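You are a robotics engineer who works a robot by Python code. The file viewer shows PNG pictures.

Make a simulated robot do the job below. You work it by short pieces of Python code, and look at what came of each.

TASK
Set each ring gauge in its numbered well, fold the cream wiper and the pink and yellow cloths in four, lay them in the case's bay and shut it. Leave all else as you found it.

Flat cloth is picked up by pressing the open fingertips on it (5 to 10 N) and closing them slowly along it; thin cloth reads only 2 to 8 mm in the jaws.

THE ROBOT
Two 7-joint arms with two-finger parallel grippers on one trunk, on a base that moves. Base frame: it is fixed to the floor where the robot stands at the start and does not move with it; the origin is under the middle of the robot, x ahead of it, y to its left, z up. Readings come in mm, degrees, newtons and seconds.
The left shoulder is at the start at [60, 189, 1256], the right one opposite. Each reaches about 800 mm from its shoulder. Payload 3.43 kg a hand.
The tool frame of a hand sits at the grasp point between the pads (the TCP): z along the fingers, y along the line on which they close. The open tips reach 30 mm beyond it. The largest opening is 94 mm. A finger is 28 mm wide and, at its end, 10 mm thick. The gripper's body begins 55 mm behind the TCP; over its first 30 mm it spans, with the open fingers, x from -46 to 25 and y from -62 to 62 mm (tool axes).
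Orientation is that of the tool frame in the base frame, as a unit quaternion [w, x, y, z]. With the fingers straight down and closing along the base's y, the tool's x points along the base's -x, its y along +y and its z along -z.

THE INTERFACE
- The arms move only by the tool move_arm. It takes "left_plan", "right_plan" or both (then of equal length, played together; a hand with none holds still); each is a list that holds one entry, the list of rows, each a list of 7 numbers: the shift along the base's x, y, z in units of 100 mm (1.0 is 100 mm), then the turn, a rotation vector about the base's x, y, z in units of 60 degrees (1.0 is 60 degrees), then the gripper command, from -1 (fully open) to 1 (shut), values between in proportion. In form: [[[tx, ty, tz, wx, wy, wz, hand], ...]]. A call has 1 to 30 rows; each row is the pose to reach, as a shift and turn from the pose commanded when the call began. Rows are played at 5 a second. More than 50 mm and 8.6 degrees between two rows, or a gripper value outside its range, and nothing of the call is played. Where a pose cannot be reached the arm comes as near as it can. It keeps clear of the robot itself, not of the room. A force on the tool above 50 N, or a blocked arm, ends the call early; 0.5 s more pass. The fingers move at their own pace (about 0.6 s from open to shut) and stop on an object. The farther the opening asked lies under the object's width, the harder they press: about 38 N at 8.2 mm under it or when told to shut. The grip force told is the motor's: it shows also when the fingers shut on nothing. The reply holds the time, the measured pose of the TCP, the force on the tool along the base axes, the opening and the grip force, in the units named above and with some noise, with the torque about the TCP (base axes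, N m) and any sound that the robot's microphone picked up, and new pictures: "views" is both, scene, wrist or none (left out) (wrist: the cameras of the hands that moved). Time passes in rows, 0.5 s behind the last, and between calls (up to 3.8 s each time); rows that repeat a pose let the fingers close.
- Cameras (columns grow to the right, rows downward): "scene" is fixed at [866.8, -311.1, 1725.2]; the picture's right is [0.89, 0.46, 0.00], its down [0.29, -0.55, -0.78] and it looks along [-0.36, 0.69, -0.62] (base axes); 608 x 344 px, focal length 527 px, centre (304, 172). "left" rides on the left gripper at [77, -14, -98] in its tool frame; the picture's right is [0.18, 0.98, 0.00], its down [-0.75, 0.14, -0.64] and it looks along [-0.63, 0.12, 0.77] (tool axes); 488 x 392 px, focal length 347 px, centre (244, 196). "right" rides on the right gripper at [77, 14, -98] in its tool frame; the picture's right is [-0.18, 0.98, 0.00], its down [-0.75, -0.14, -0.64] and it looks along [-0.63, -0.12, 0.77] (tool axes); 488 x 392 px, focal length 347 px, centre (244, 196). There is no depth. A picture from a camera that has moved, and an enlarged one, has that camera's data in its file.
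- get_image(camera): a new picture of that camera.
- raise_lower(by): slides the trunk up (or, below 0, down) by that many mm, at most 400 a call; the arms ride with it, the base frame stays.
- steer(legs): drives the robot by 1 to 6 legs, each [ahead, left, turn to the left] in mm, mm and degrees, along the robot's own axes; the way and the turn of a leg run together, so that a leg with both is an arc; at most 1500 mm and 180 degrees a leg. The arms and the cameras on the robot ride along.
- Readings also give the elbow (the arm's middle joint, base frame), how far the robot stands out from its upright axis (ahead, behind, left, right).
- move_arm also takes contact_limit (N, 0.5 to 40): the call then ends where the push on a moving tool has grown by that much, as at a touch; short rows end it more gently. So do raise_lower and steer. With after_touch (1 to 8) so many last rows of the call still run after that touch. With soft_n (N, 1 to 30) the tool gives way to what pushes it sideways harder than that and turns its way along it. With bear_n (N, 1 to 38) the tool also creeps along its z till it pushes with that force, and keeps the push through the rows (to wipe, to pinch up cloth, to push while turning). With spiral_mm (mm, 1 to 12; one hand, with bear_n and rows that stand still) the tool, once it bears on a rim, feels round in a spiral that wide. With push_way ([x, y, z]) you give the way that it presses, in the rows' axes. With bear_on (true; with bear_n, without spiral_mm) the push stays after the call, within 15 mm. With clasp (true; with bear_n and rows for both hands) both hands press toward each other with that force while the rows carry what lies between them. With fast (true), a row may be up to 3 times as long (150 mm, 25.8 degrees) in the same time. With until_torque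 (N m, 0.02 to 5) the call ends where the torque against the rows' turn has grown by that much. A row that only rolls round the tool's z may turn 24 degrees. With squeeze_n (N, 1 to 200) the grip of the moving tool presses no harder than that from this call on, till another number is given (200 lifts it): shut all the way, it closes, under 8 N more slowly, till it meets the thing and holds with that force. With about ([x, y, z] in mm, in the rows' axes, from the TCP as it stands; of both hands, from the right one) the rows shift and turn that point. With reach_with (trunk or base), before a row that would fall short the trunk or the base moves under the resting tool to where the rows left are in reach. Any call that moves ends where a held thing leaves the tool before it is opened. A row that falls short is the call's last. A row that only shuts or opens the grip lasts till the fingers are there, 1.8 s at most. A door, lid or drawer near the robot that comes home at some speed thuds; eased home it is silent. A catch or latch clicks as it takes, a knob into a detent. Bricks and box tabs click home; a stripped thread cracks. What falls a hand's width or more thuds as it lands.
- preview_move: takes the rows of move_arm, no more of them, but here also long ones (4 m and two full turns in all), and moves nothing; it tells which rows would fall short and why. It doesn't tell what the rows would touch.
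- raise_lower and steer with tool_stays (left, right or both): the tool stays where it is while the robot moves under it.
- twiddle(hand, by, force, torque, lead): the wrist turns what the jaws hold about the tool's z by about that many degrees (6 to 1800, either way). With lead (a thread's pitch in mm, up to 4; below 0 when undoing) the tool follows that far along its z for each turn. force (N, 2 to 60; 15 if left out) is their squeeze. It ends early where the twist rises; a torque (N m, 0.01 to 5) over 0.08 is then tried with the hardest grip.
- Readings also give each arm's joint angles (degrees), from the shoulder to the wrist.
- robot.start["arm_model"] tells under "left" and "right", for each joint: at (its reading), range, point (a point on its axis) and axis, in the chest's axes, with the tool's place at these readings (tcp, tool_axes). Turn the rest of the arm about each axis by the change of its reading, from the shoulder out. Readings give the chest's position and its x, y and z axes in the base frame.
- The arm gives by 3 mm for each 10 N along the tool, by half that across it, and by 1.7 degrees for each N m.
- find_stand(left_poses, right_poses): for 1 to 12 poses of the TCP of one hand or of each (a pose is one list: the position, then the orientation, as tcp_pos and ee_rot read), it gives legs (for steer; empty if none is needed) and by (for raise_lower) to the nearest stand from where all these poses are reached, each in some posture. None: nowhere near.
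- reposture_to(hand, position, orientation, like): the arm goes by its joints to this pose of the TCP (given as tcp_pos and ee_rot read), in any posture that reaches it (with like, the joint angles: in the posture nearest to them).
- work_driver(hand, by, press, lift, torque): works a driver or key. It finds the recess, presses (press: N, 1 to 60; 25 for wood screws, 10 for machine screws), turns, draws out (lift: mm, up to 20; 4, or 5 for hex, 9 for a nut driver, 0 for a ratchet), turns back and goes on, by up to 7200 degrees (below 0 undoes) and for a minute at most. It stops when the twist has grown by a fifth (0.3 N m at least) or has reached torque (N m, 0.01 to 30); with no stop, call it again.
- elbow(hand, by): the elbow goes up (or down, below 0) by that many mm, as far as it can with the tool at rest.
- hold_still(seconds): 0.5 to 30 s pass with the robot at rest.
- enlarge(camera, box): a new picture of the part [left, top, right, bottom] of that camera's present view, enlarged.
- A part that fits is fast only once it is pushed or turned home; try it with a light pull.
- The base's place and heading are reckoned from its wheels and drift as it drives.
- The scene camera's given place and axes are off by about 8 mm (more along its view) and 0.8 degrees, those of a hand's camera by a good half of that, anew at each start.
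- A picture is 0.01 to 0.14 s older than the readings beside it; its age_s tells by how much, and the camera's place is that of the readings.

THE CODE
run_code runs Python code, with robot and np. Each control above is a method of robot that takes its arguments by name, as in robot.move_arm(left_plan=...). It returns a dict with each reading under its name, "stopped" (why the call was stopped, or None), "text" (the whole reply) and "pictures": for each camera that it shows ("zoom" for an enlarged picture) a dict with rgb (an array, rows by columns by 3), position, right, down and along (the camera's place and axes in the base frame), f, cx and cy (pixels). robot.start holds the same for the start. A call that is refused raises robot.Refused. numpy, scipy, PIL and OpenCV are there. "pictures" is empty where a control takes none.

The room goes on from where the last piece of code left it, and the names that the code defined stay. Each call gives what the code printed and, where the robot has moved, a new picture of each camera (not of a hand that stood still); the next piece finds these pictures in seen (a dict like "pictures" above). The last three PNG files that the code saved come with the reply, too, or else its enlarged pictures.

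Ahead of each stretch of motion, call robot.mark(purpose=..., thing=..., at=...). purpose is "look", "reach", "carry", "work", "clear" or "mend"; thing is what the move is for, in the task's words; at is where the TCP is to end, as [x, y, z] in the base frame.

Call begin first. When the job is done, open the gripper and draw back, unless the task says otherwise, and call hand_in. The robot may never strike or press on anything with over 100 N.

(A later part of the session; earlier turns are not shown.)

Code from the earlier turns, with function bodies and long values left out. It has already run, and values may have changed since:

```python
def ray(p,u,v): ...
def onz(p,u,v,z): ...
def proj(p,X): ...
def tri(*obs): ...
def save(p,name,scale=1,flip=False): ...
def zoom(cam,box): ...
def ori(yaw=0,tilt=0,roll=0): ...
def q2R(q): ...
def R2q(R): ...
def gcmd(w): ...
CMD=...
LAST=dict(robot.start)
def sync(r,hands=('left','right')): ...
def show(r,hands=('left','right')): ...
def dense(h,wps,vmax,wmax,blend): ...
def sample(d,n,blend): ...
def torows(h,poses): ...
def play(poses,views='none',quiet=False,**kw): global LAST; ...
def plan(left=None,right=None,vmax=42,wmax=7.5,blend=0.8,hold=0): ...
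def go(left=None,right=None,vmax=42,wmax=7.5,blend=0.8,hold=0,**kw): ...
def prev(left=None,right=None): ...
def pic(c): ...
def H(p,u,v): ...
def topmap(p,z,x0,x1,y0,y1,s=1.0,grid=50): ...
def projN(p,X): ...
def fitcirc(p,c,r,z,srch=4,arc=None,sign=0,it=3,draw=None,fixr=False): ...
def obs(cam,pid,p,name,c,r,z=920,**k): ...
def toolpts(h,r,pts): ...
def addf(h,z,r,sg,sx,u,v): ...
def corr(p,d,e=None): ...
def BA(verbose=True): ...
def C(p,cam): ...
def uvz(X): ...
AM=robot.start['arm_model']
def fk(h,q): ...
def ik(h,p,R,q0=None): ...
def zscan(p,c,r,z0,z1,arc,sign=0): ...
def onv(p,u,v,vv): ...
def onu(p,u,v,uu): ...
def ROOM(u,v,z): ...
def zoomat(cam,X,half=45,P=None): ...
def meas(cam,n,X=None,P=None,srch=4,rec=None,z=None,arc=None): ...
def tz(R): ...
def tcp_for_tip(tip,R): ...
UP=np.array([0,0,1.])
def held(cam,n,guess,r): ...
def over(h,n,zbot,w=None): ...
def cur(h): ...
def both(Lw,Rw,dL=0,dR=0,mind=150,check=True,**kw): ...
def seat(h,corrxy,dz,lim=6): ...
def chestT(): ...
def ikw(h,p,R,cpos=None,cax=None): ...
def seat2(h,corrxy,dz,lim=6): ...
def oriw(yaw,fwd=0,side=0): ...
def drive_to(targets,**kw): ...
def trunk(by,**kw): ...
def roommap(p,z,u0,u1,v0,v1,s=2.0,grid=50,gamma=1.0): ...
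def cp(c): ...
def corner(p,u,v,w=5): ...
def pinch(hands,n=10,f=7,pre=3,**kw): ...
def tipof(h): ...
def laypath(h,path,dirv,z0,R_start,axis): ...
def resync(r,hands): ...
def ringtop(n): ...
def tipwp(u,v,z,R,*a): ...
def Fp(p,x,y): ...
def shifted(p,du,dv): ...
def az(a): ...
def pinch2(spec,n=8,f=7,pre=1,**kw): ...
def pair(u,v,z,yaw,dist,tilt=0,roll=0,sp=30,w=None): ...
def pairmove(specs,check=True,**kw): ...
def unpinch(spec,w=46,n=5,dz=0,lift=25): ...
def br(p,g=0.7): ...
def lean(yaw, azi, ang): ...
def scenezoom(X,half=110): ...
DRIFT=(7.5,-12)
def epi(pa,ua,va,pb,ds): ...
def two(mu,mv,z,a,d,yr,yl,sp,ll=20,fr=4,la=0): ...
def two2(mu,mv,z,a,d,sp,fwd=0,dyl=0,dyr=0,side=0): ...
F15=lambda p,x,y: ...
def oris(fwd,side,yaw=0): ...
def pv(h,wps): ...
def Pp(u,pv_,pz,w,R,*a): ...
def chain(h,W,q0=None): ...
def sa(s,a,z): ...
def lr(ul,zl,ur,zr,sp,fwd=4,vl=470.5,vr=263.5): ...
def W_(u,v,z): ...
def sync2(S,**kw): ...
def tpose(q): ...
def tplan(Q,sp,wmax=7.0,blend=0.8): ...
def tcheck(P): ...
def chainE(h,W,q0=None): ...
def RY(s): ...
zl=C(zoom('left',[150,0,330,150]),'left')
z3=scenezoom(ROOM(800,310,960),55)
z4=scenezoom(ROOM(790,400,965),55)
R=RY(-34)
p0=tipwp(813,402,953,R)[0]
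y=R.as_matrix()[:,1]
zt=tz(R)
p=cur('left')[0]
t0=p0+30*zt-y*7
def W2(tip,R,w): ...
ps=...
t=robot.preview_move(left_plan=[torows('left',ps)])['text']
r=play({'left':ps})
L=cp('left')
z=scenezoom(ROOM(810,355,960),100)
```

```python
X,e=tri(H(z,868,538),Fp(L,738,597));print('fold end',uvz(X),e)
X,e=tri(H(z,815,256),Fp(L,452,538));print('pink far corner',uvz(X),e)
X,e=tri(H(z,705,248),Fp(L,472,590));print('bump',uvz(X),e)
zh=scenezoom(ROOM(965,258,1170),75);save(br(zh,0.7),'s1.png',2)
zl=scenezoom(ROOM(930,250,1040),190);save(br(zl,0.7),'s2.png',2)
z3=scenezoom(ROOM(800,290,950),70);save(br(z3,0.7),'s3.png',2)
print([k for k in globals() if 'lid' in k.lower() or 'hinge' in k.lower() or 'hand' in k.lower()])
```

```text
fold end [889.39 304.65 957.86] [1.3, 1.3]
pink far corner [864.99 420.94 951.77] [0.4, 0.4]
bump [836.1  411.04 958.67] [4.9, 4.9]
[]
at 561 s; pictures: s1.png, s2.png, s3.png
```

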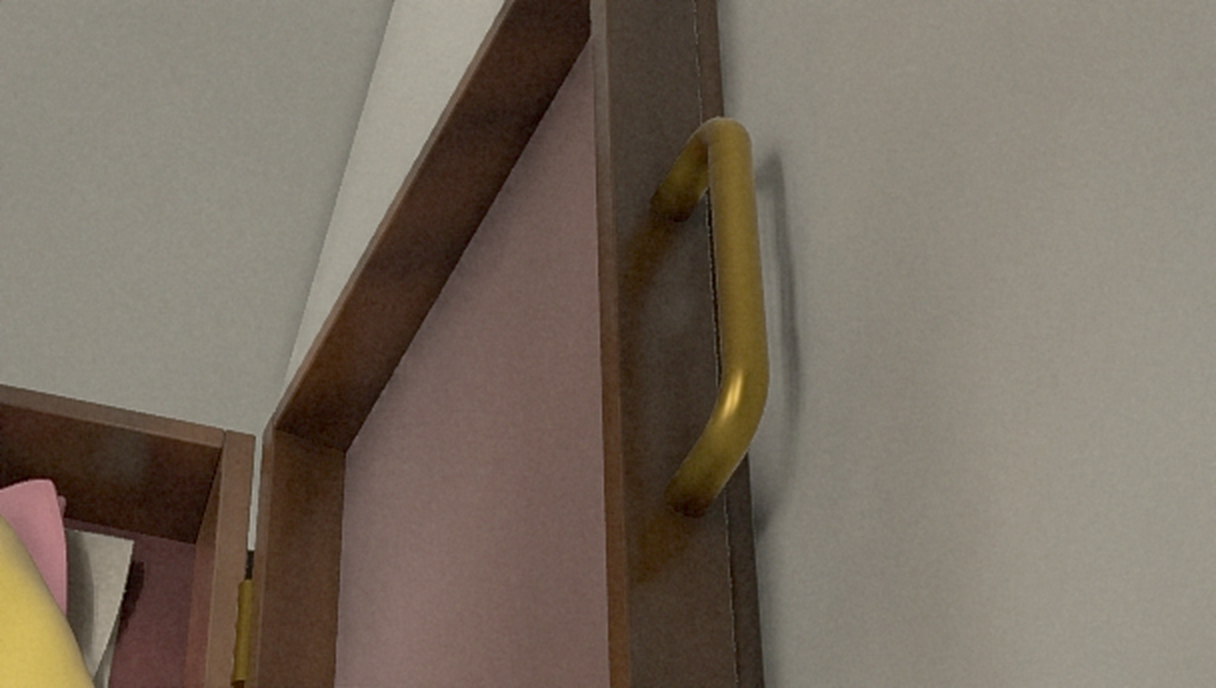

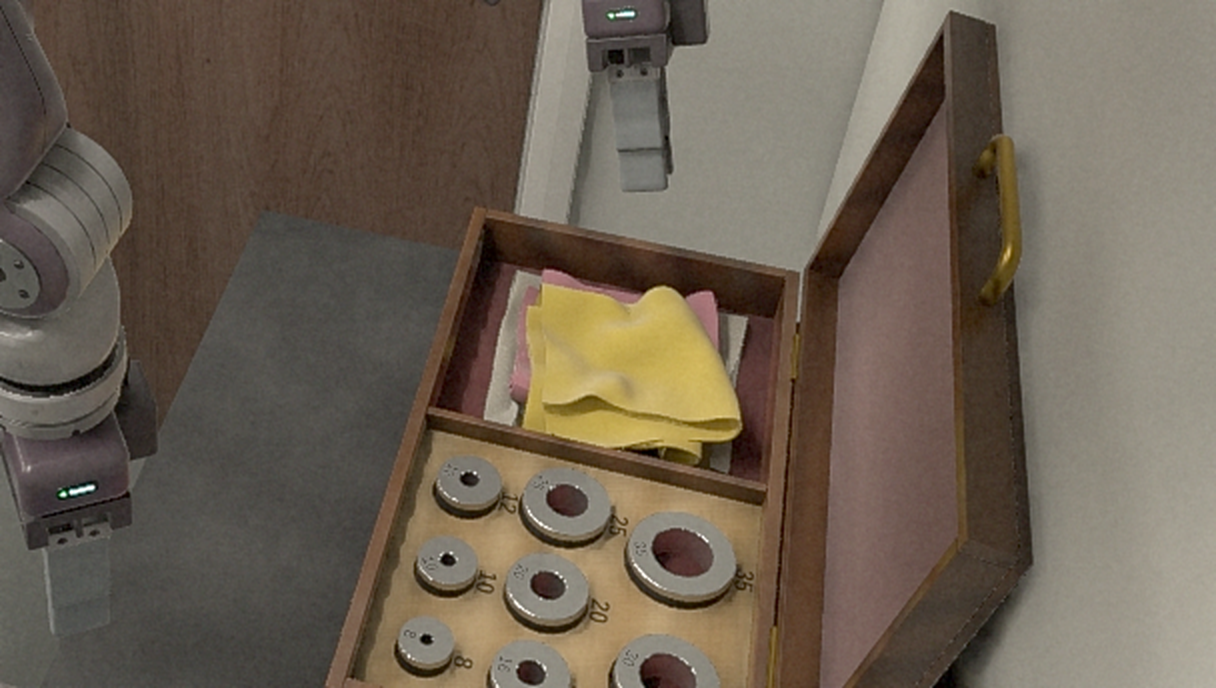

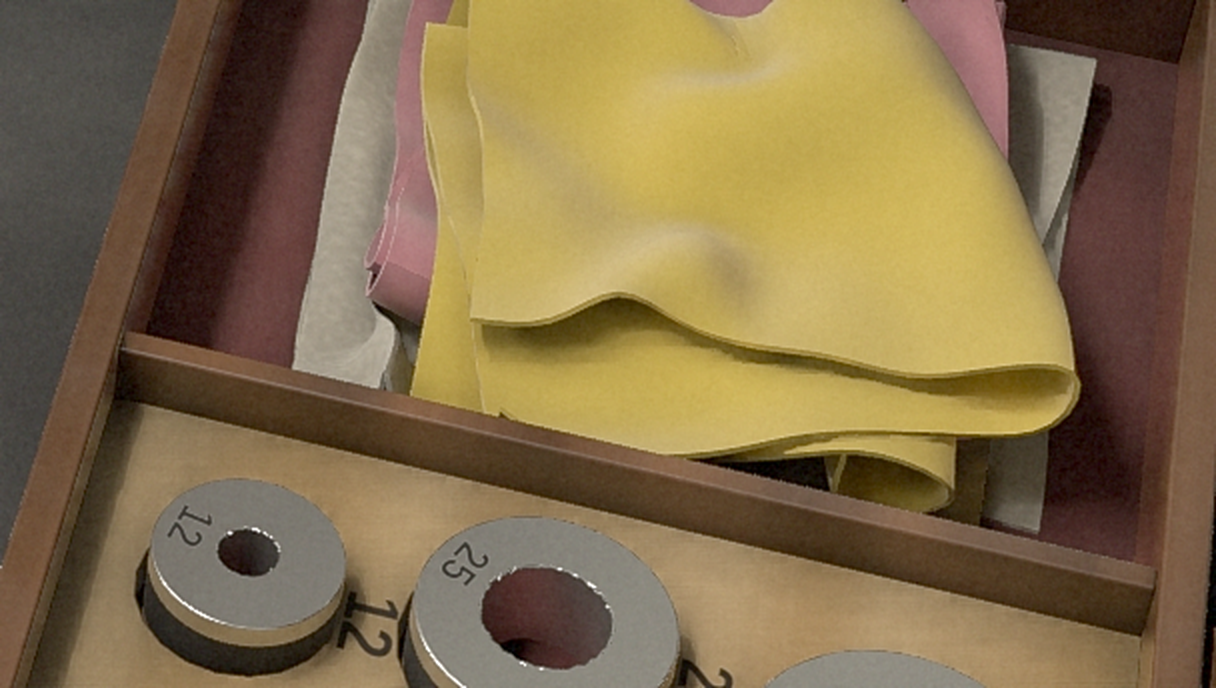

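```python
print('hinge L',uvz(onz(*H(zl,796,322),946)),uvz(onz(*H(zl,793,378),946)),'hinge R',uvz(onz(*H(zl,775,628),946)))
print('back-left outer',uvz(onz(*H(zl,799,272),945)),'front-left outer',uvz(onz(*H(zl,475,208),945)))
vl=uvz(onz(*H(zl,799,272),945))[1];vr=vl-412
a=uvz(onv(*H(zl,950,12),vl));b=uvz(onv(*H(zl,996,25),vl));c=uvz(onv(*H(zl,958,545),vr));d=uvz(onv(*H(zl,1032,565),vr));print(a,b,c,d)
n_=np.array([np.sin(np.radians(10)),0,np.cos(np.radians(10))])
def onplane(p,x,y,P0,n):
    o,dd=ray(p,x,y);o=uvz(o);dd=uvz(dd*1000)/1000;return o+dd*((P0-o)@n)/(dd@n)
P0=(a+b+c+d)/4
f1=onplane(*H(zh,671,208),P0,n_);f2=onplane(*H(zh,688,500),P0,n_);print('feet',f1.round(1),f2.round(1))
for hh in (20,25,30,35): print(hh,onplane(*H(zh,733,200),P0+n_*hh,n_).round(1),onplane(*H(zh,744,340),P0+n_*hh,n_).round(1),(f1+n_*hh).round(1))
print('bar dia',45/2*np.linalg.norm(ROOM(978,258,1190)-zh['position'])/zh['f'])
```

```text
hinge L [920.11 414.94 946.  ] [920.97 362.11 946.  ] hinge R [921.71 165.1  946.  ]
back-left outer [919.66 466.75 945.  ] front-left outer [695.1  464.67 945.  ]
[ 961.17  466.75 1168.27] [ 988.14  466.75 1164.61] [ 958.69   54.75 1166.63] [ 988.08   54.75 1165.07]
feet [ 974.7  315.  1166. ] [ 975.3  214.4 1165.9]
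20 [ 982.2  296.2 1185. ] [ 982.5  247.3 1185. ] [ 978.1  315.  1185.7]
25 [ 980.4  288.8 1190.4] [ 980.8  240.3 1190.3] [ 979.   315.  1190.7]
30 [ 978.7  281.4 1195.8] [ 979.   233.4 1195.7] [ 979.9  315.  1195.6]
35 [ 976.9  273.9 1201.2] [ 977.3  226.4 1201.1] [ 980.7  315.  1200.5]
bar dia 10.57806750649042
at 561 s; pictures: none, as the robot has not moved
```

```python
zb=shifted(C(zoom('scene',[440,250,606,344]),'scene'),*DRIFT);save(br(zb,0.5),'s1.png',2)
zc=shifted(C(zoom('scene',[420,20,608,230]),'scene'),*DRIFT);save(br(zc,1.0),'s2.png',2)
print(zb['rgb'].shape,zc['rgb'].shape)
R_=cp('right');save(br(R_,0.6),'s3.png',2,flip=True)
```

```text
(344, 608, 3) (344, 608, 3)
at 561 s; pictures: s1.png, s2.png, s3.png
```

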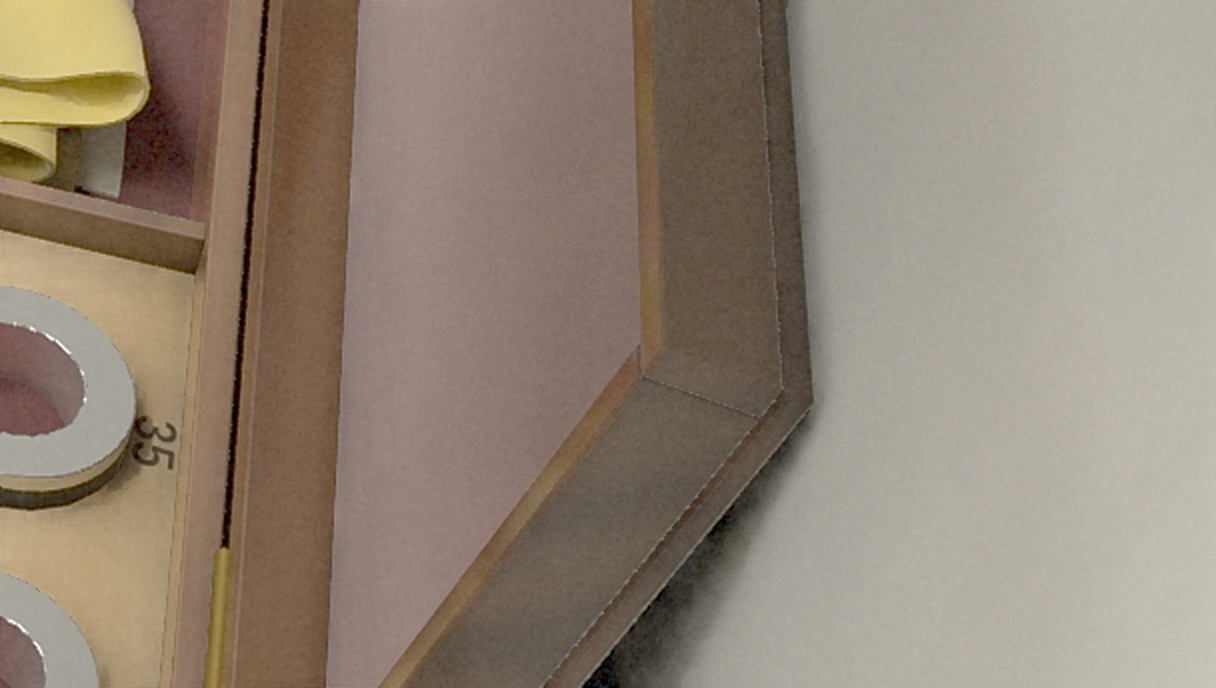

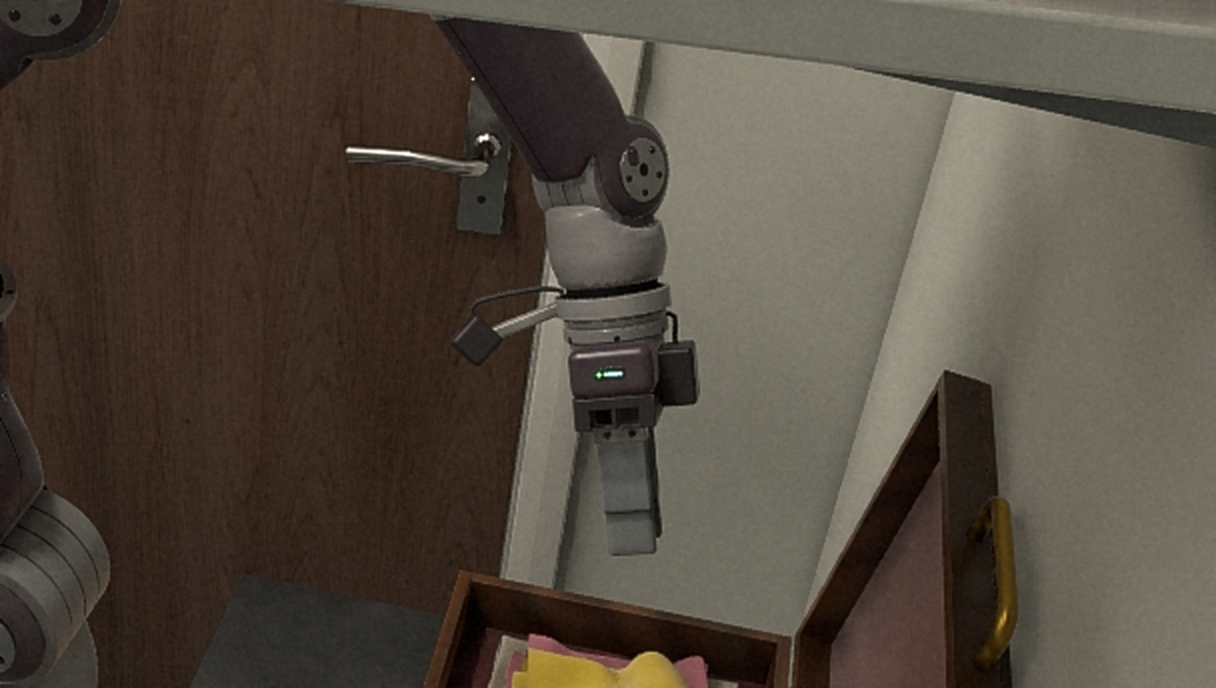

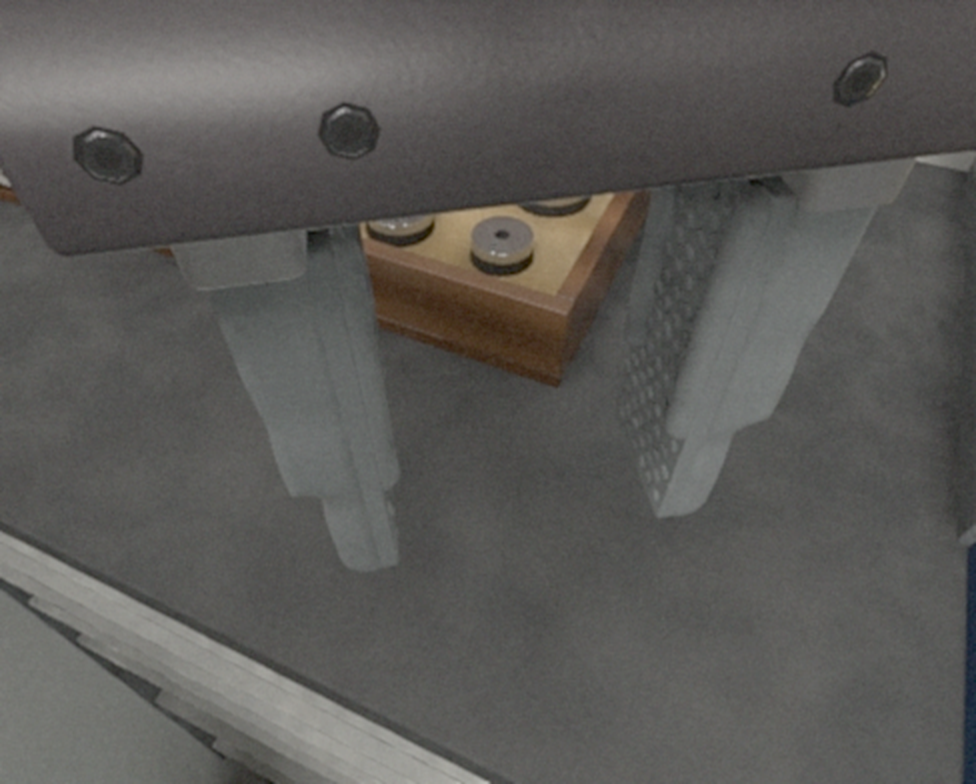

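```python
for vv in (985,1020,1060): print(vv,uvz(onv(*H(zc,950,95),vv)),uvz(onv(*H(zc,808,600),vv)))
HU,HZ=921.0,946.0
def lidpose(th,bar0=(979.5,1193.5),th0=100,pitch0=5,k=1.0,vv=260,depth=8,yaw=-90,dz=0):
    d=np.array(bar0)-(HU,HZ);a=np.radians(th0-th)
    b=np.array([HU+d[0]*np.cos(a)-d[1]*np.sin(a),HZ+d[0]*np.sin(a)+d[1]*np.cos(a)])
    R=oriw(yaw,90-pitch0-k*(th0-th),0)
    return (tcp_for_tip(ROOM(b[0],vv,b[1]+dz)+depth*tz(R),R),R,None)
cpos,ca=chestT()
for h,yaw in (('left',-90),('left',90),('right',90)):
  for dz in (0,80):
    W=[lidpose(th,k=.85,yaw=yaw,dz=dz) for th in (100,85,70,55,40,25,10,0)]
    print(h,yaw,dz)
    for q,e,E in chainE(h,W,q0=np.array([-15,20,0,110,0,-50,-90. if yaw<0 else 90]) if h=='left' else np.array([-25,20,0,110,0,-50,-70.])): print('  ',q,e,uvz(cpos+ca.T@E[3]).round()-[0,0,dz])
```

```text
985 [ 986.82  985.   1114.77] [991.14 985.   558.03]
1020 [ 991.26 1020.   1099.79] [ 995.68 1020.    529.57]
1060 [ 996.33 1060.   1082.67] [1000.87 1060.    497.05]
left -90 0
   [-18, 49, 2, 92, 26, -51, -105] 0.0 [ 575.  325. 1409.]
   [-21, 35, 2, 106, 35, -40, -111] 0.0 [ 524.  333. 1467.]
   [-23, 26, 0, 117, 49, -29, -122] 0.0 [ 481.  342. 1501.]
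   [-26, 23, -3, 124, 71, -21, -140] 0.0 [ 456.  347. 1516.]
   [-27, 24, -6, 129, 98, -16, -164] 0.0 [ 455.  345. 1517.]
   [-27, 33, -12, 135, 108, -11, -171] 9.7 [ 478.  332. 1503.]
   [-25, 43, -12, 134, 108, -6, -171] 24.1 [ 519.  316. 1469.]
   [-23, 51, -12, 131, 107, -2, -171] 36.9 [ 550.  308. 1436.]
left -90 80
   [-18, 41, -1, 93, 31, -42, -112] 0.0 [ 544.  336. 1371.]
   [-21, 29, -3, 105, 47, -30, -126] 0.0 [ 488.  348. 1420.]
   [-23, 21, -7, 114, 77, -22, -152] 0.0 [ 442.  361. 1446.]
   [-26, 18, -12, 125, 100, -21, -171] 9.3 [ 414.  369. 1458.]
   [-28, 17, -12, 133, 106, -20, -171] 27.0 [ 407.  368. 1460.]
   [-29, 21, -12, 138, 109, -15, -171] 40.3 [ 423.  357. 1453.]
   [-27, 29, -12, 140, 110, -9, -171] 51.9 [ 463.  339. 1432.]
   [-25, 37, -12, 138, 108, -4, -171] 61.4 [ 499.  328. 1408.]
left 90 0
   [-18, 49, 2, 92, 26, -51, 75] 0.0 [ 575.  325. 1409.]
   [-21, 35, 2, 106, 35, -40, 69] 0.0 [ 524.  333. 1467.]
   [-23, 26, 0, 117, 49, -29, 58] 0.0 [ 481.  342. 1501.]
   [-26, 23, -3, 124, 71, -21, 40] 0.0 [ 456.  347. 1516.]
   [-27, 24, -6, 129, 98, -16, 16] 0.0 [ 455.  345. 1517.]
   [-26, 30, -8, 130, 130, -13, -14] 0.0 [ 478.  334. 1502.]
   [-24, 43, -12, 128, 163, -14, -47] 1.3 [ 521.  318. 1468.]
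   [-25, 51, -12, 124, 163, -16, -47] 17.9 [ 549.  302. 1433.]
left 90 80
   [-18, 41, -1, 93, 31, -42, 68] 0.0 [ 545.  336. 1371.]
   [-21, 29, -3, 105, 47, -30, 54] 0.0 [ 488.  348. 1420.]
   [-23, 21, -7, 114, 77, -22, 28] 0.0 [ 442.  361. 1446.]
   [-26, 16, -9, 120, 113, -22, -4] 0.0 [ 415.  369. 1457.]
   [-27, 16, -9, 124, 139, -24, -27] 0.0 [ 410.  370. 1459.]
   [-26, 19, -7, 125, 157, -26, -42] 0.0 [ 429.  360. 1451.]
   [-26, 31, -12, 127, 163, -27, -47] 13.1 [ 469.  338. 1429.]
   [-26, 39, -12, 125, 163, -26, -46] 28.6 [ 502.  320. 1403.]
right 90 0
   [-29, 57, -2, 81, 37, -47, -115] 0.0 [ 563.  165. 1384.]
   [-32, 43, -2, 97, 49, -39, -122] 0.0 [ 517.  157. 1446.]
   [-35, 34, -3, 107, 67, -31, -136] 0.0 [ 479.  147. 1482.]
   [-38, 30, -5, 114, 90, -25, -155] 0.0 [ 456.  142. 1499.]
   [-39, 33, -12, 122, 111, -21, -171] 3.1 [ 453.  145. 1500.]
   [-39, 38, -12, 126, 115, -16, -171] 18.5 [ 468.  158. 1486.]
   [-38, 46, -12, 126, 116, -9, -171] 35.6 [ 499.  174. 1455.]
   [-36, 53, -12, 124, 115, -5, -171] 50.1 [ 524.  183. 1424.]
right 90 80
   [-29, 49, -5, 82, 44, -40, -124] 0.0 [ 540.  153. 1345.]
   [-32, 37, -6, 95, 64, -32, -140] 0.0 [ 489.  141. 1399.]
   [-35, 29, -8, 104, 92, -28, -164] 0.0 [ 448.  128. 1428.]
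   [-38, 25, -12, 115, 105, -27, -171] 13.8 [ 422.  119. 1443.]
   [-41, 24, -12, 123, 112, -26, -171] 30.6 [ 412.  120. 1446.]
   [-42, 27, -12, 128, 117, -21, -171] 45.0 [ 423.  131. 1439.]
   [-40, 34, -12, 131, 118, -14, -171] 59.7 [ 453.  149. 1418.]
   [-38, 41, -12, 131, 117, -8, -171] 71.5 [ 481.  161. 1395.]
at 561 s; pictures: none, as the robot has not moved
```

```python
print(np.array(AM['left']['range']))
def lidpose(th,bar0=(979.5,1193.5),th0=100,p0=3,p1=40,vv=260,d0=7,d1=12,yaw=-90,sh=np.zeros(3),hinge=None,w=None):
    hu,hz=hinge if hinge is not None else (HU,HZ)
    d=np.array(bar0)-(hu,hz);a=np.radians(th0-th);f=(th0-th)/th0
    b=np.array([hu+d[0]*np.cos(a)-d[1]*np.sin(a),hz+d[0]*np.sin(a)+d[1]*np.cos(a)])
    R=oriw(yaw,90-p0-(p1-p0)*f,0);dep=d0+(d1-d0)*np.clip((f-.3)/.4,0,1)
    return (tcp_for_tip(ROOM(b[0],vv,b[1])+dep*tz(R),R)-sh,R,w)
for du,dv,p1 in [(0,0,55),(-70,0,45),(-110,0,40),(-110,-80,40),(-140,-100,35)]:
    W=[lidpose(th,p1=p1,sh=ROOM(du,dv,0)) for th in (100,80,60,40,20,0)]
    print(du,dv,p1)
    for q,e,E in chainE('left',W,q0=np.array([-15,20,0,110,0,-50,-90.])): print('  ',q,e,(uvz(cpos+ca.T@E[3])+[du,dv,0]).round(),(uvz(cpos+ca.T@E[5])+[du,dv,0]).round())
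```

```text
[[-129.  129.]
 [ -18.  155.]
 [ -26.   95.]
 [   2.  147.]
 [-164.  164.]
 [-115.   55.]
 [-172.  172.]]
0 0 55
   [-18, 49, 3, 92, 25, -54, -104] 0.0 [ 577.  324. 1405.] [ 752.  260. 1206.]
   [-22, 33, 5, 112, 32, -50, -106] 0.0 [ 519.  328. 1468.] [ 670.  260. 1252.]
   [-27, 23, 7, 126, 39, -46, -106] 0.0 [ 476.  331. 1498.] [ 599.  260. 1265.]
   [-33, 21, 10, 134, 43, -44, -103] 0.0 [ 464.  320. 1498.] [ 550.  260. 1247.]
   [-35, 26, 15, 134, 40, -42, -94] 0.0 [ 486.  293. 1471.] [ 529.  260. 1203.]
   [-34, 38, 19, 127, 33, -38, -86] 0.0 [ 527.  269. 1416.] [ 539.  260. 1143.]
-70 0 45
   [-15, 62, -3, 72, 27, -41, -110] 0.0 [ 536.  328. 1358.] [ 752.  260. 1206.]
   [-18, 44, 1, 97, 30, -44, -108] 0.0 [ 486.  329. 1435.] [ 668.  260. 1244.]
   [-23, 33, 5, 113, 34, -45, -107] 0.0 [ 447.  328. 1470.] [ 593.  260. 1250.]
   [-27, 30, 9, 123, 36, -46, -102] 0.0 [ 435.  317. 1472.] [ 538.  260. 1227.]
   [-29, 34, 14, 125, 35, -48, -95] 0.0 [ 451.  295. 1444.] [ 508.  260. 1180.]
   [-29, 45, 17, 119, 31, -46, -89] 0.0 [ 484.  276. 1390.] [ 509.  260. 1118.]
-110 0 40
   [-14, 72, -7, 57, 32, -32, -117] 0.0 [ 513.  330. 1317.] [ 752.  260. 1206.]
   [-17, 50, 0, 86, 31, -39, -111] 0.0 [ 466.  330. 1411.] [ 667.  260. 1240.]
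   [-20, 38, 4, 105, 33, -43, -108] 0.0 [ 428.  328. 1451.] [ 591.  260. 1243.]
   [-24, 34, 9, 115, 34, -46, -103] 0.0 [ 416.  318. 1456.] [ 533.  260. 1216.]
   [-27, 38, 14, 118, 33, -49, -96] 0.0 [ 430.  299. 1428.] [ 500.  260. 1167.]
   [-27, 48, 17, 113, 30, -48, -91] 0.0 [ 458.  282. 1373.] [ 496.  260. 1104.]
-110 -80 40
   [-6, 67, -5, 64, 15, -34, -102] 0.0 [ 515.  294. 1337.] [ 752.  260. 1206.]
   [-7, 46, 1, 92, 15, -40, -100] 0.0 [ 468.  294. 1423.] [ 667.  260. 1240.]
   [-9, 35, 6, 110, 16, -44, -98] 0.0 [ 431.  292. 1461.] [ 591.  260. 1243.]
   [-11, 31, 11, 121, 17, -48, -95] 0.0 [ 423.  286. 1464.] [ 533.  260. 1216.]
   [-13, 35, 16, 124, 16, -53, -92] 0.0 [ 445.  275. 1434.] [ 500.  260. 1167.]
   [-13, 46, 19, 118, 14, -54, -89] 0.0 [ 480.  264. 1376.] [ 496.  260. 1104.]
-140 -100 35
   [-3, 75, -8, 50, 13, -25, -102] 0.0 [ 498.  285. 1301.] [ 752.  260. 1206.]
   [-4, 51, 0, 84, 11, -36, -98] 0.0 [ 453.  285. 1404.] [ 666.  260. 1236.]
   [-6, 38, 6, 104, 11, -43, -96] 0.0 [ 418.  284. 1446.] [ 589.  260. 1235.]
   [-7, 34, 11, 115, 11, -49, -94] 0.0 [ 409.  279. 1450.] [ 528.  260. 1205.]
   [-8, 38, 17, 119, 11, -56, -91] 0.0 [ 430.  271. 1419.] [ 492.  260. 1153.]
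   [-8, 49, 20, 113, 10, -57, -89] 0.0 [ 461.  264. 1360.] [ 484.  260. 1089.]
at 561 s; pictures: none, as the robot has not moved
```

```python
Rg=oriw(-90,86,0);pre=tcp_for_tip(ROOM(915,260,1199),Rg)
robot.mark(purpose='reach',thing="case's lid",at=[float(x) for x in pre])
r=drive_to([(168,232,8.4)])
cpos,ca=chestT()
(q,e,E),=chainE('left',[(pre,Rg)],q0=np.array([-15,45,2,95,28,-45,-108.]));print(q,e)
q0=np.array(LAST['left_joint angles']);qg=np.array(q,float)
for t in np.linspace(0,1,8):
    P_,Q_,E=fk('left',q0+(qg-q0)*t);tip=cpos+ca.T@(P_+30*Q_[:,2]);print(uvz(tip).round(),uvz(cpos+ca.T@E[3]).round())
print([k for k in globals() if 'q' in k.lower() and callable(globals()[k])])
```

```text
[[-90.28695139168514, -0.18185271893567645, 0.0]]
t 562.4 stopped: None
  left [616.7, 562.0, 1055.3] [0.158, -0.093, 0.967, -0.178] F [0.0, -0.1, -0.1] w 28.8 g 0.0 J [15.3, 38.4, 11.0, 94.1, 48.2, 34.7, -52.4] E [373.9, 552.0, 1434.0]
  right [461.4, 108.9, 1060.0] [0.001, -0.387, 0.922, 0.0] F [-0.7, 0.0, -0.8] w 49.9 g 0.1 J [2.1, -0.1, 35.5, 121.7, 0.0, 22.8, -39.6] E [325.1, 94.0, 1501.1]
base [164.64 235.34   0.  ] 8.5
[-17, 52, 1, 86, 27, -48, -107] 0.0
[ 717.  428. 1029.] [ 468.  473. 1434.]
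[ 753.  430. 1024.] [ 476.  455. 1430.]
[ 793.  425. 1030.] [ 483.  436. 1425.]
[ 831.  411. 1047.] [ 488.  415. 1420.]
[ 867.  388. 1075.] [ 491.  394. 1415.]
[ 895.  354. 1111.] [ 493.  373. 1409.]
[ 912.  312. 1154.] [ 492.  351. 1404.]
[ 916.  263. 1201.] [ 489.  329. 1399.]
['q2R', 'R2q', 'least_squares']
at 562 s; pictures: scene, right, left
```

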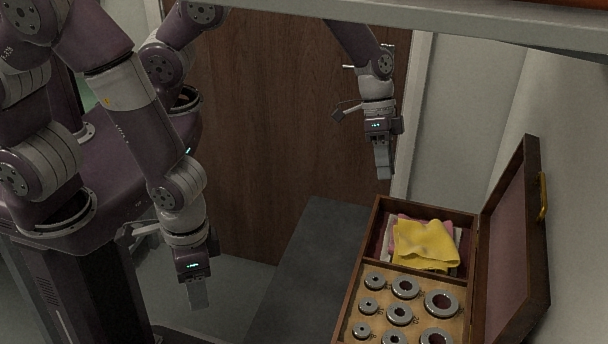

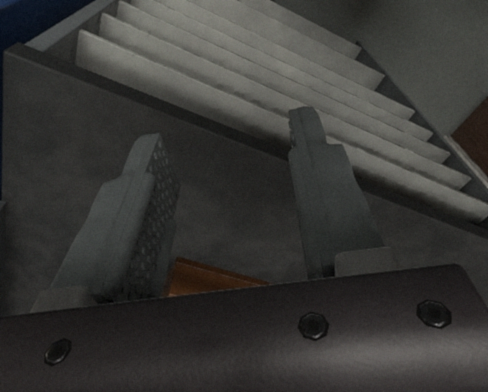

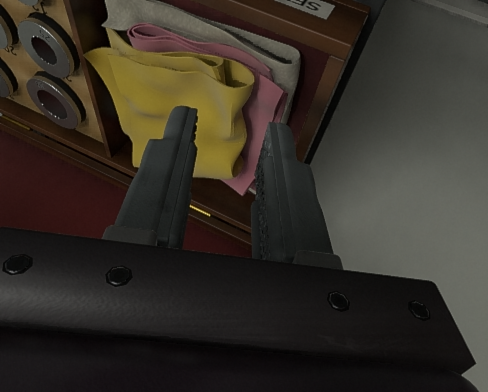

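```python
L=cp('left')
zl_=C(zoom('left',[70,0,320,200]),'left');save(br(zl_,0.6),'s1.png',2.5,flip=True)
zl2=C(zoom('left',[75,10,205,115]),'left');save(br(zl2,0.6),'s2.png',2,flip=True)
z=scenezoom(ROOM(810,355,950),100);save(br(z,0.7),'s3.png',2)
```

```text
at 562 s; pictures: s1.png, s2.png, s3.png
```

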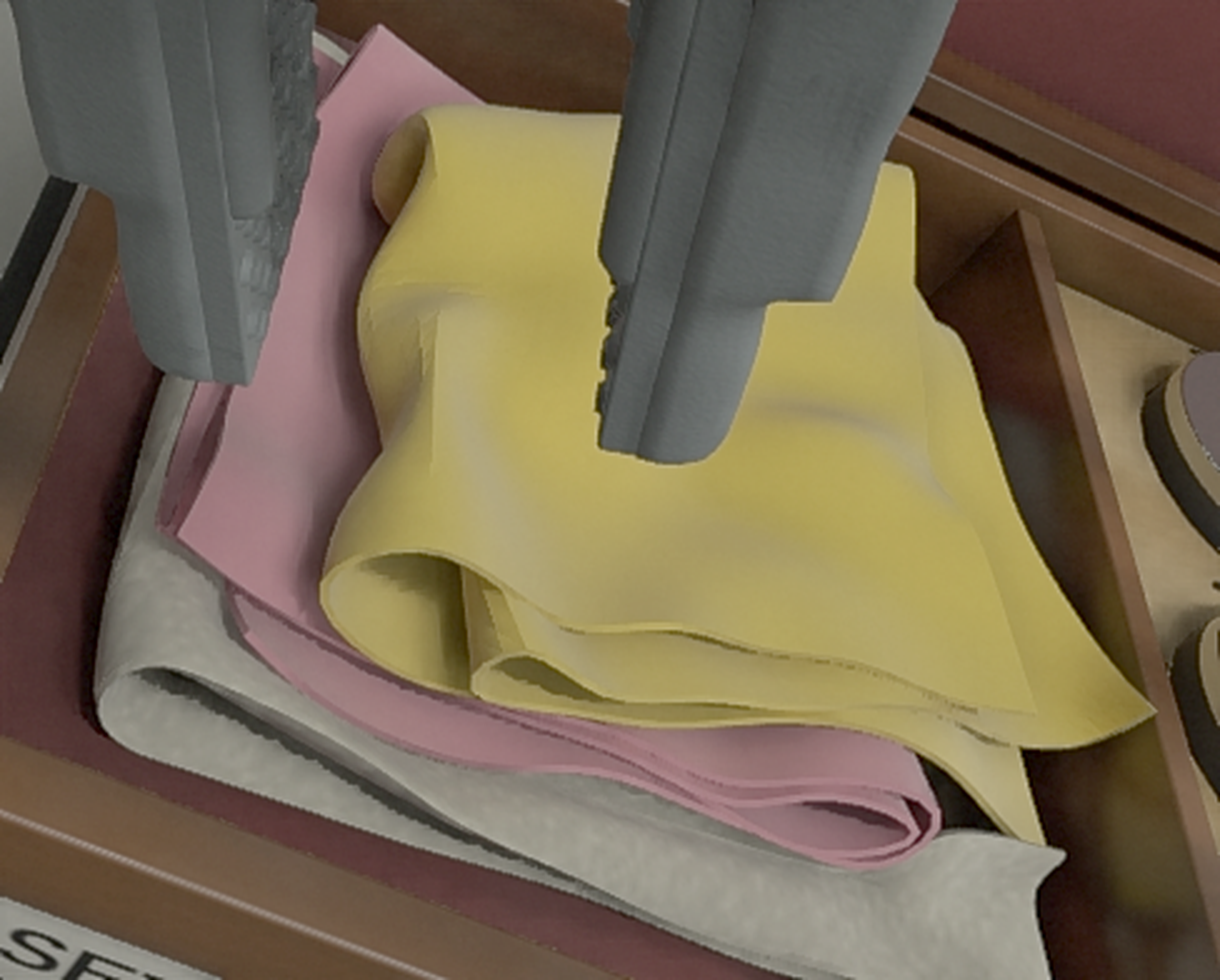

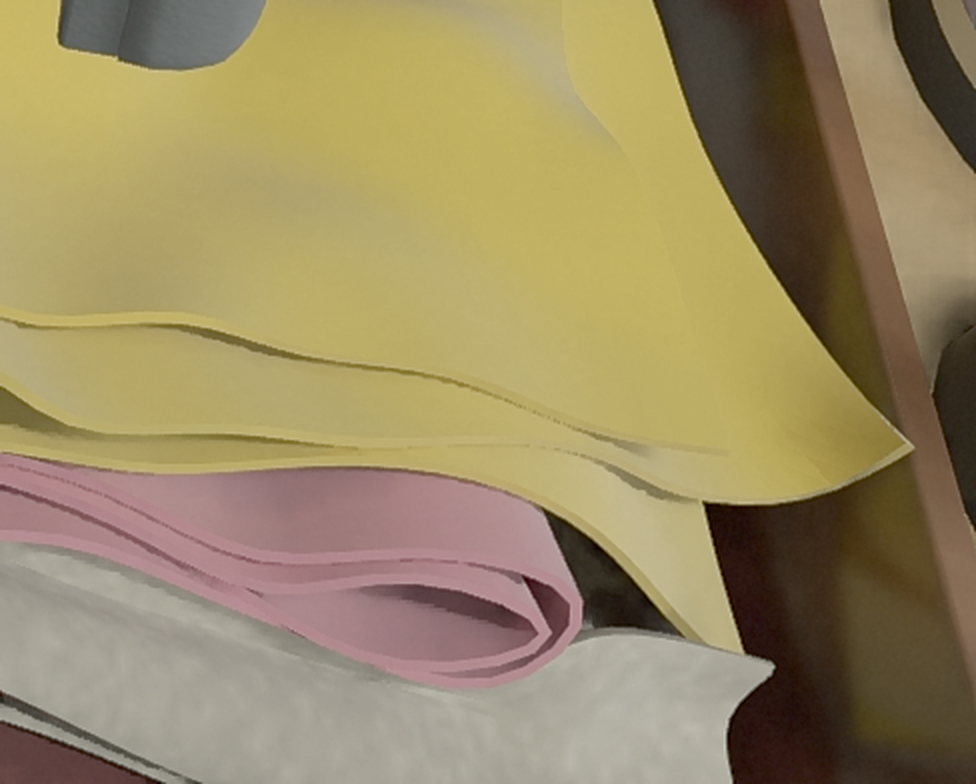

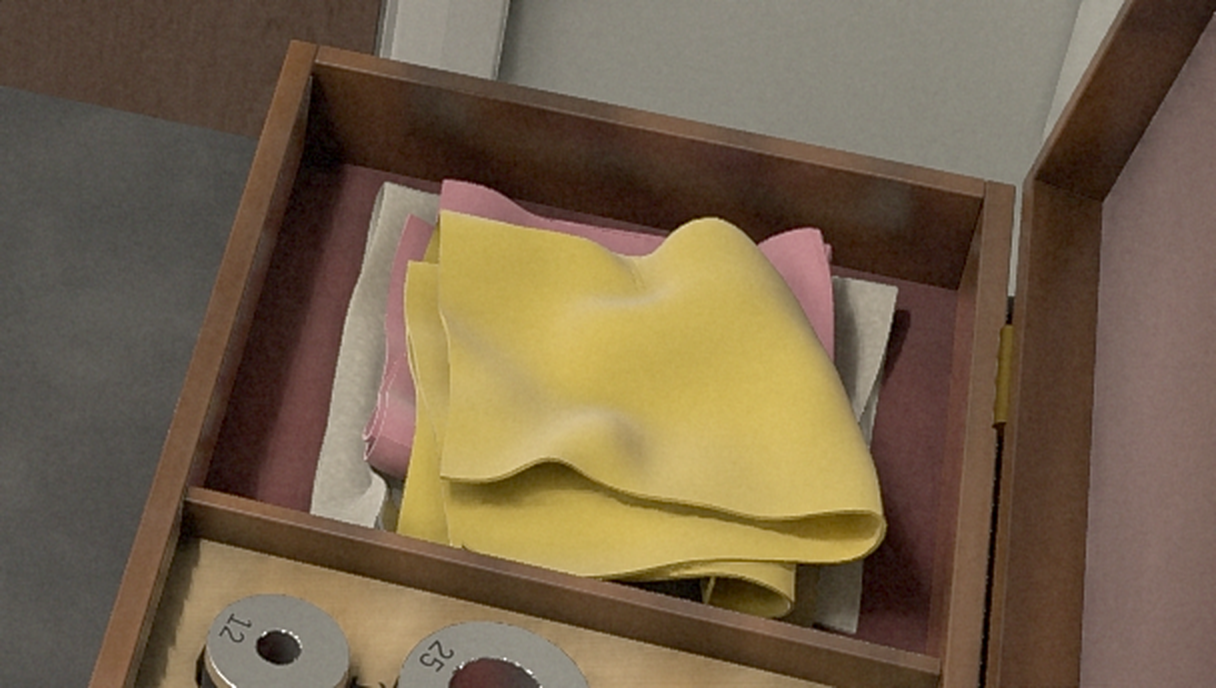

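```python
Rg=oriw(-90,86,0);pre=tcp_for_tip(ROOM(912,260,1199),Rg)
r=robot.reposture_to(hand='left',position=[float(x) for x in pre],orientation=[float(x) for x in R2q(Rg)],like=[float(x) for x in q]);LAST.update(r);sync(r,['left']);show(r,['left'])
print(uvz(tipof('left')),'elbow',uvz(np.array(r['left_elbow'])))
L=cp('left');save(br(L,0.7),'s2.png',2,flip=True)
zh=scenezoom(ROOM(950,258,1180),75);save(br(zh,0.7),'s1.png',2)
```

```text
t 565.0 stopped: None
  left [820.0, 416.4, 1200.8] [0.436, 0.47, 0.561, 0.524] F [0.4, -0.3, -1.4] w 28.8 g 0.1 J [-17.4, 49.2, 5.0, 85.7, 26.4, -48.9, -106.8] E [419.0, 412.0, 1401.1]
[ 912.08  259.88 1198.67] elbow [ 487.06  328.74 1401.1 ]
at 565 s; pictures: scene, left, s2.png, s1.png
```

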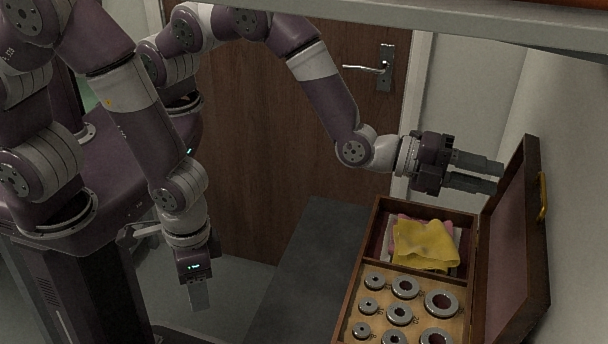

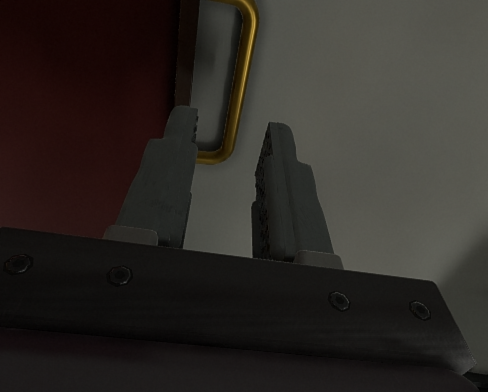

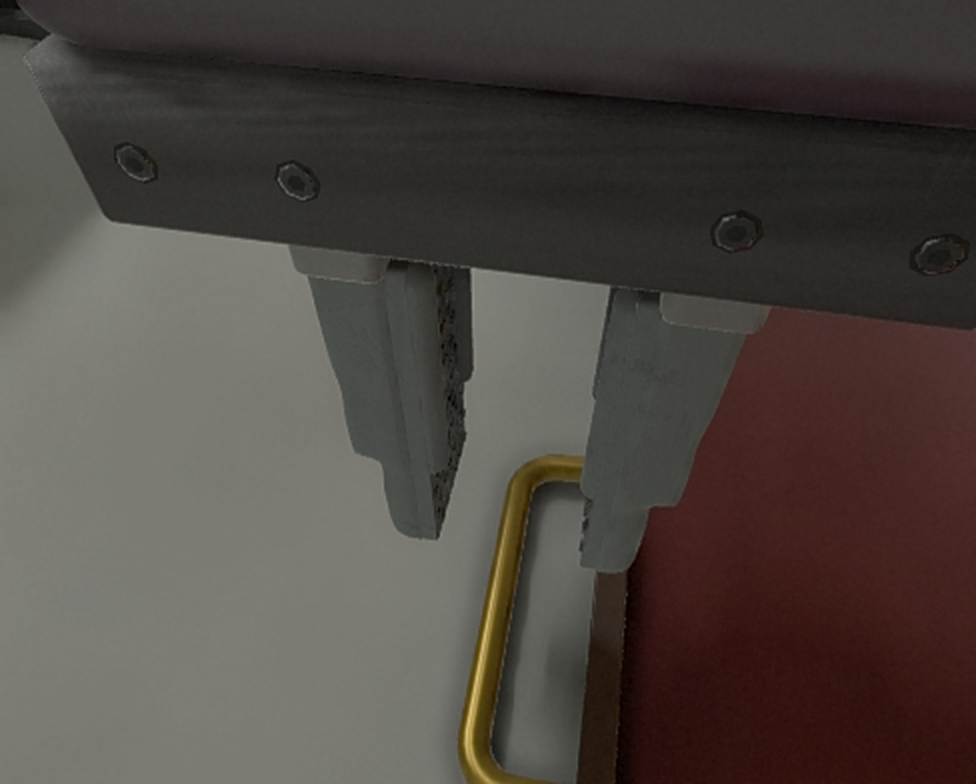

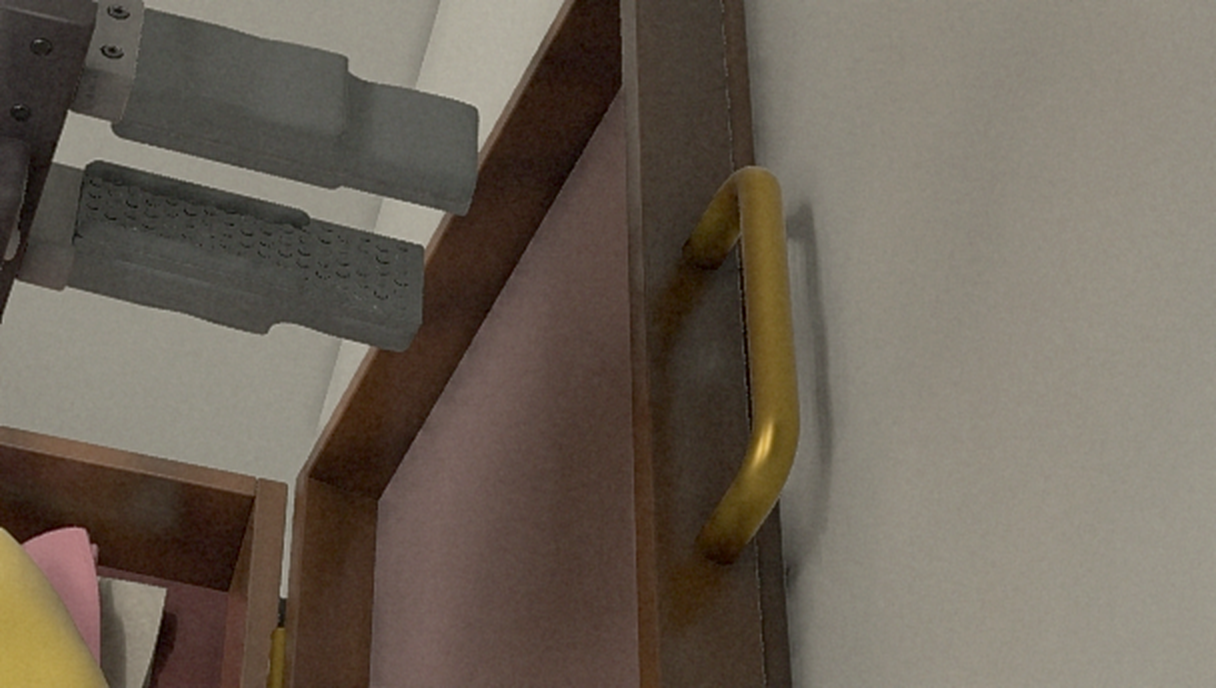

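```python
def uzline(o):
    c,d=ray(*o);c=uvz(c);d=uvz(d*1000);return c[[0,2]],d[[0,2]]/np.linalg.norm(d[[0,2]])
def uzx(o1,o2):
    (c1,d1),(c2,d2)=uzline(o1),uzline(o2);t=np.linalg.solve(np.c_[d1,-d2],c2-c1);return (c1+t[0]*d1).round(1)
for a in [(514,520),(498,610),(480,720)]:
    print('bar',uzx(Fp(L,*a),H(zh,768,310)))
print('edge',uzx(Fp(L,588,680),H(zh,648,400)))
print('ends v',uvz(onu(*Fp(L,560,468),979.5)),uvz(onu(*Fp(L,500,783),979.5)))
# fingertips in scene
R=CMD['left']['R'];M=R.as_matrix();tp=np.array(r['left_tcp_pos'])+30*M[:,2]
for sx in (-14,14):
    for sy in (-14.4,14.4): print(sx,sy,uvz(tp+M[:,0]*sx+M[:,1]*sy),(2*proj(zh,tp+M[:,0]*sx+M[:,1]*sy)).round(),(np.array([976,784])-2*proj(L,tp+M[:,0]*sx+M[:,1]*sy)).round())
print('shadow',uzx(Fp(L,518,620),H(zh,818,350)))
```

```text
bar [ 977.7 1198.7]
bar [ 977.8 1198.5]
bar [ 978.  1197.9]
edge [ 959.9 1173.2]
ends v [ 979.5   203.84 1186.42] [ 979.5   302.35 1190.07]
-14 -14.4 [ 911.    245.93 1184.26] [425. 328.] [592. 456.]
-14 14.4 [ 913.04  245.83 1212.99] [467. 227.] [469. 437.]
14 -14.4 [ 911.11  273.93 1184.36] [429. 249.] [579. 567.]
14 14.4 [ 913.15  273.83 1213.08] [470. 150.] [442. 543.]
shadow [ 989.6 1191.8]
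at 565 s; pictures: none, as the robot has not moved
```

```python
Rg=oriw(-90,86,0);BAR=ROOM(978.8,254,1198.3);zt=tz(Rg)
g=tcp_for_tip(BAR+8*zt+UP*0.8,Rg)
robot.mark(purpose='reach',thing="case's lid",at=[float(x) for x in g])
r=go(left=[(g-zt*38,Rg,20,16)])
p=cur('left')[0]
r=play({'left':[(p+(g-p)*k/8,Rg,20) for k in range(1,9)]},contact_limit=3)
print(uvz(tipof('left')))
L=cp('left');save(br(L,0.7),'s2.png',2,flip=True)
zh=scenezoom(ROOM(965,258,1190),55);save(br(zh,0.7),'s1.png',2)
```

```text
t 566.2 stopped: None
  left [856.9, 417.4, 1203.7] [0.437, 0.465, 0.564, 0.524] F [0.2, -0.4, -1.2] w 19.8 g 0.0 J [-16.7, 56.1, 1.5, 75.1, 29.3, -42.4, -110.8] E [433.9, 413.1, 1377.0]
  > left joints allow a turn about the tool's z of: [60.0, -280.0]
t 568.2 stopped: None
  left [894.4, 424.1, 1200.7] [0.437, 0.465, 0.564, 0.524] F [0.3, -0.3, -1.3] w 19.8 g 0.0 J [-15.4, 64.9, -2.6, 62.5, 32.4, -35.2, -115.8] E [450.9, 416.9, 1341.8]
  > left joints allow a turn about the tool's z of: [50.0, -290.0]
[ 986.78  254.   1198.54]
at 568 s; pictures: scene, left, s2.png, s1.png
```

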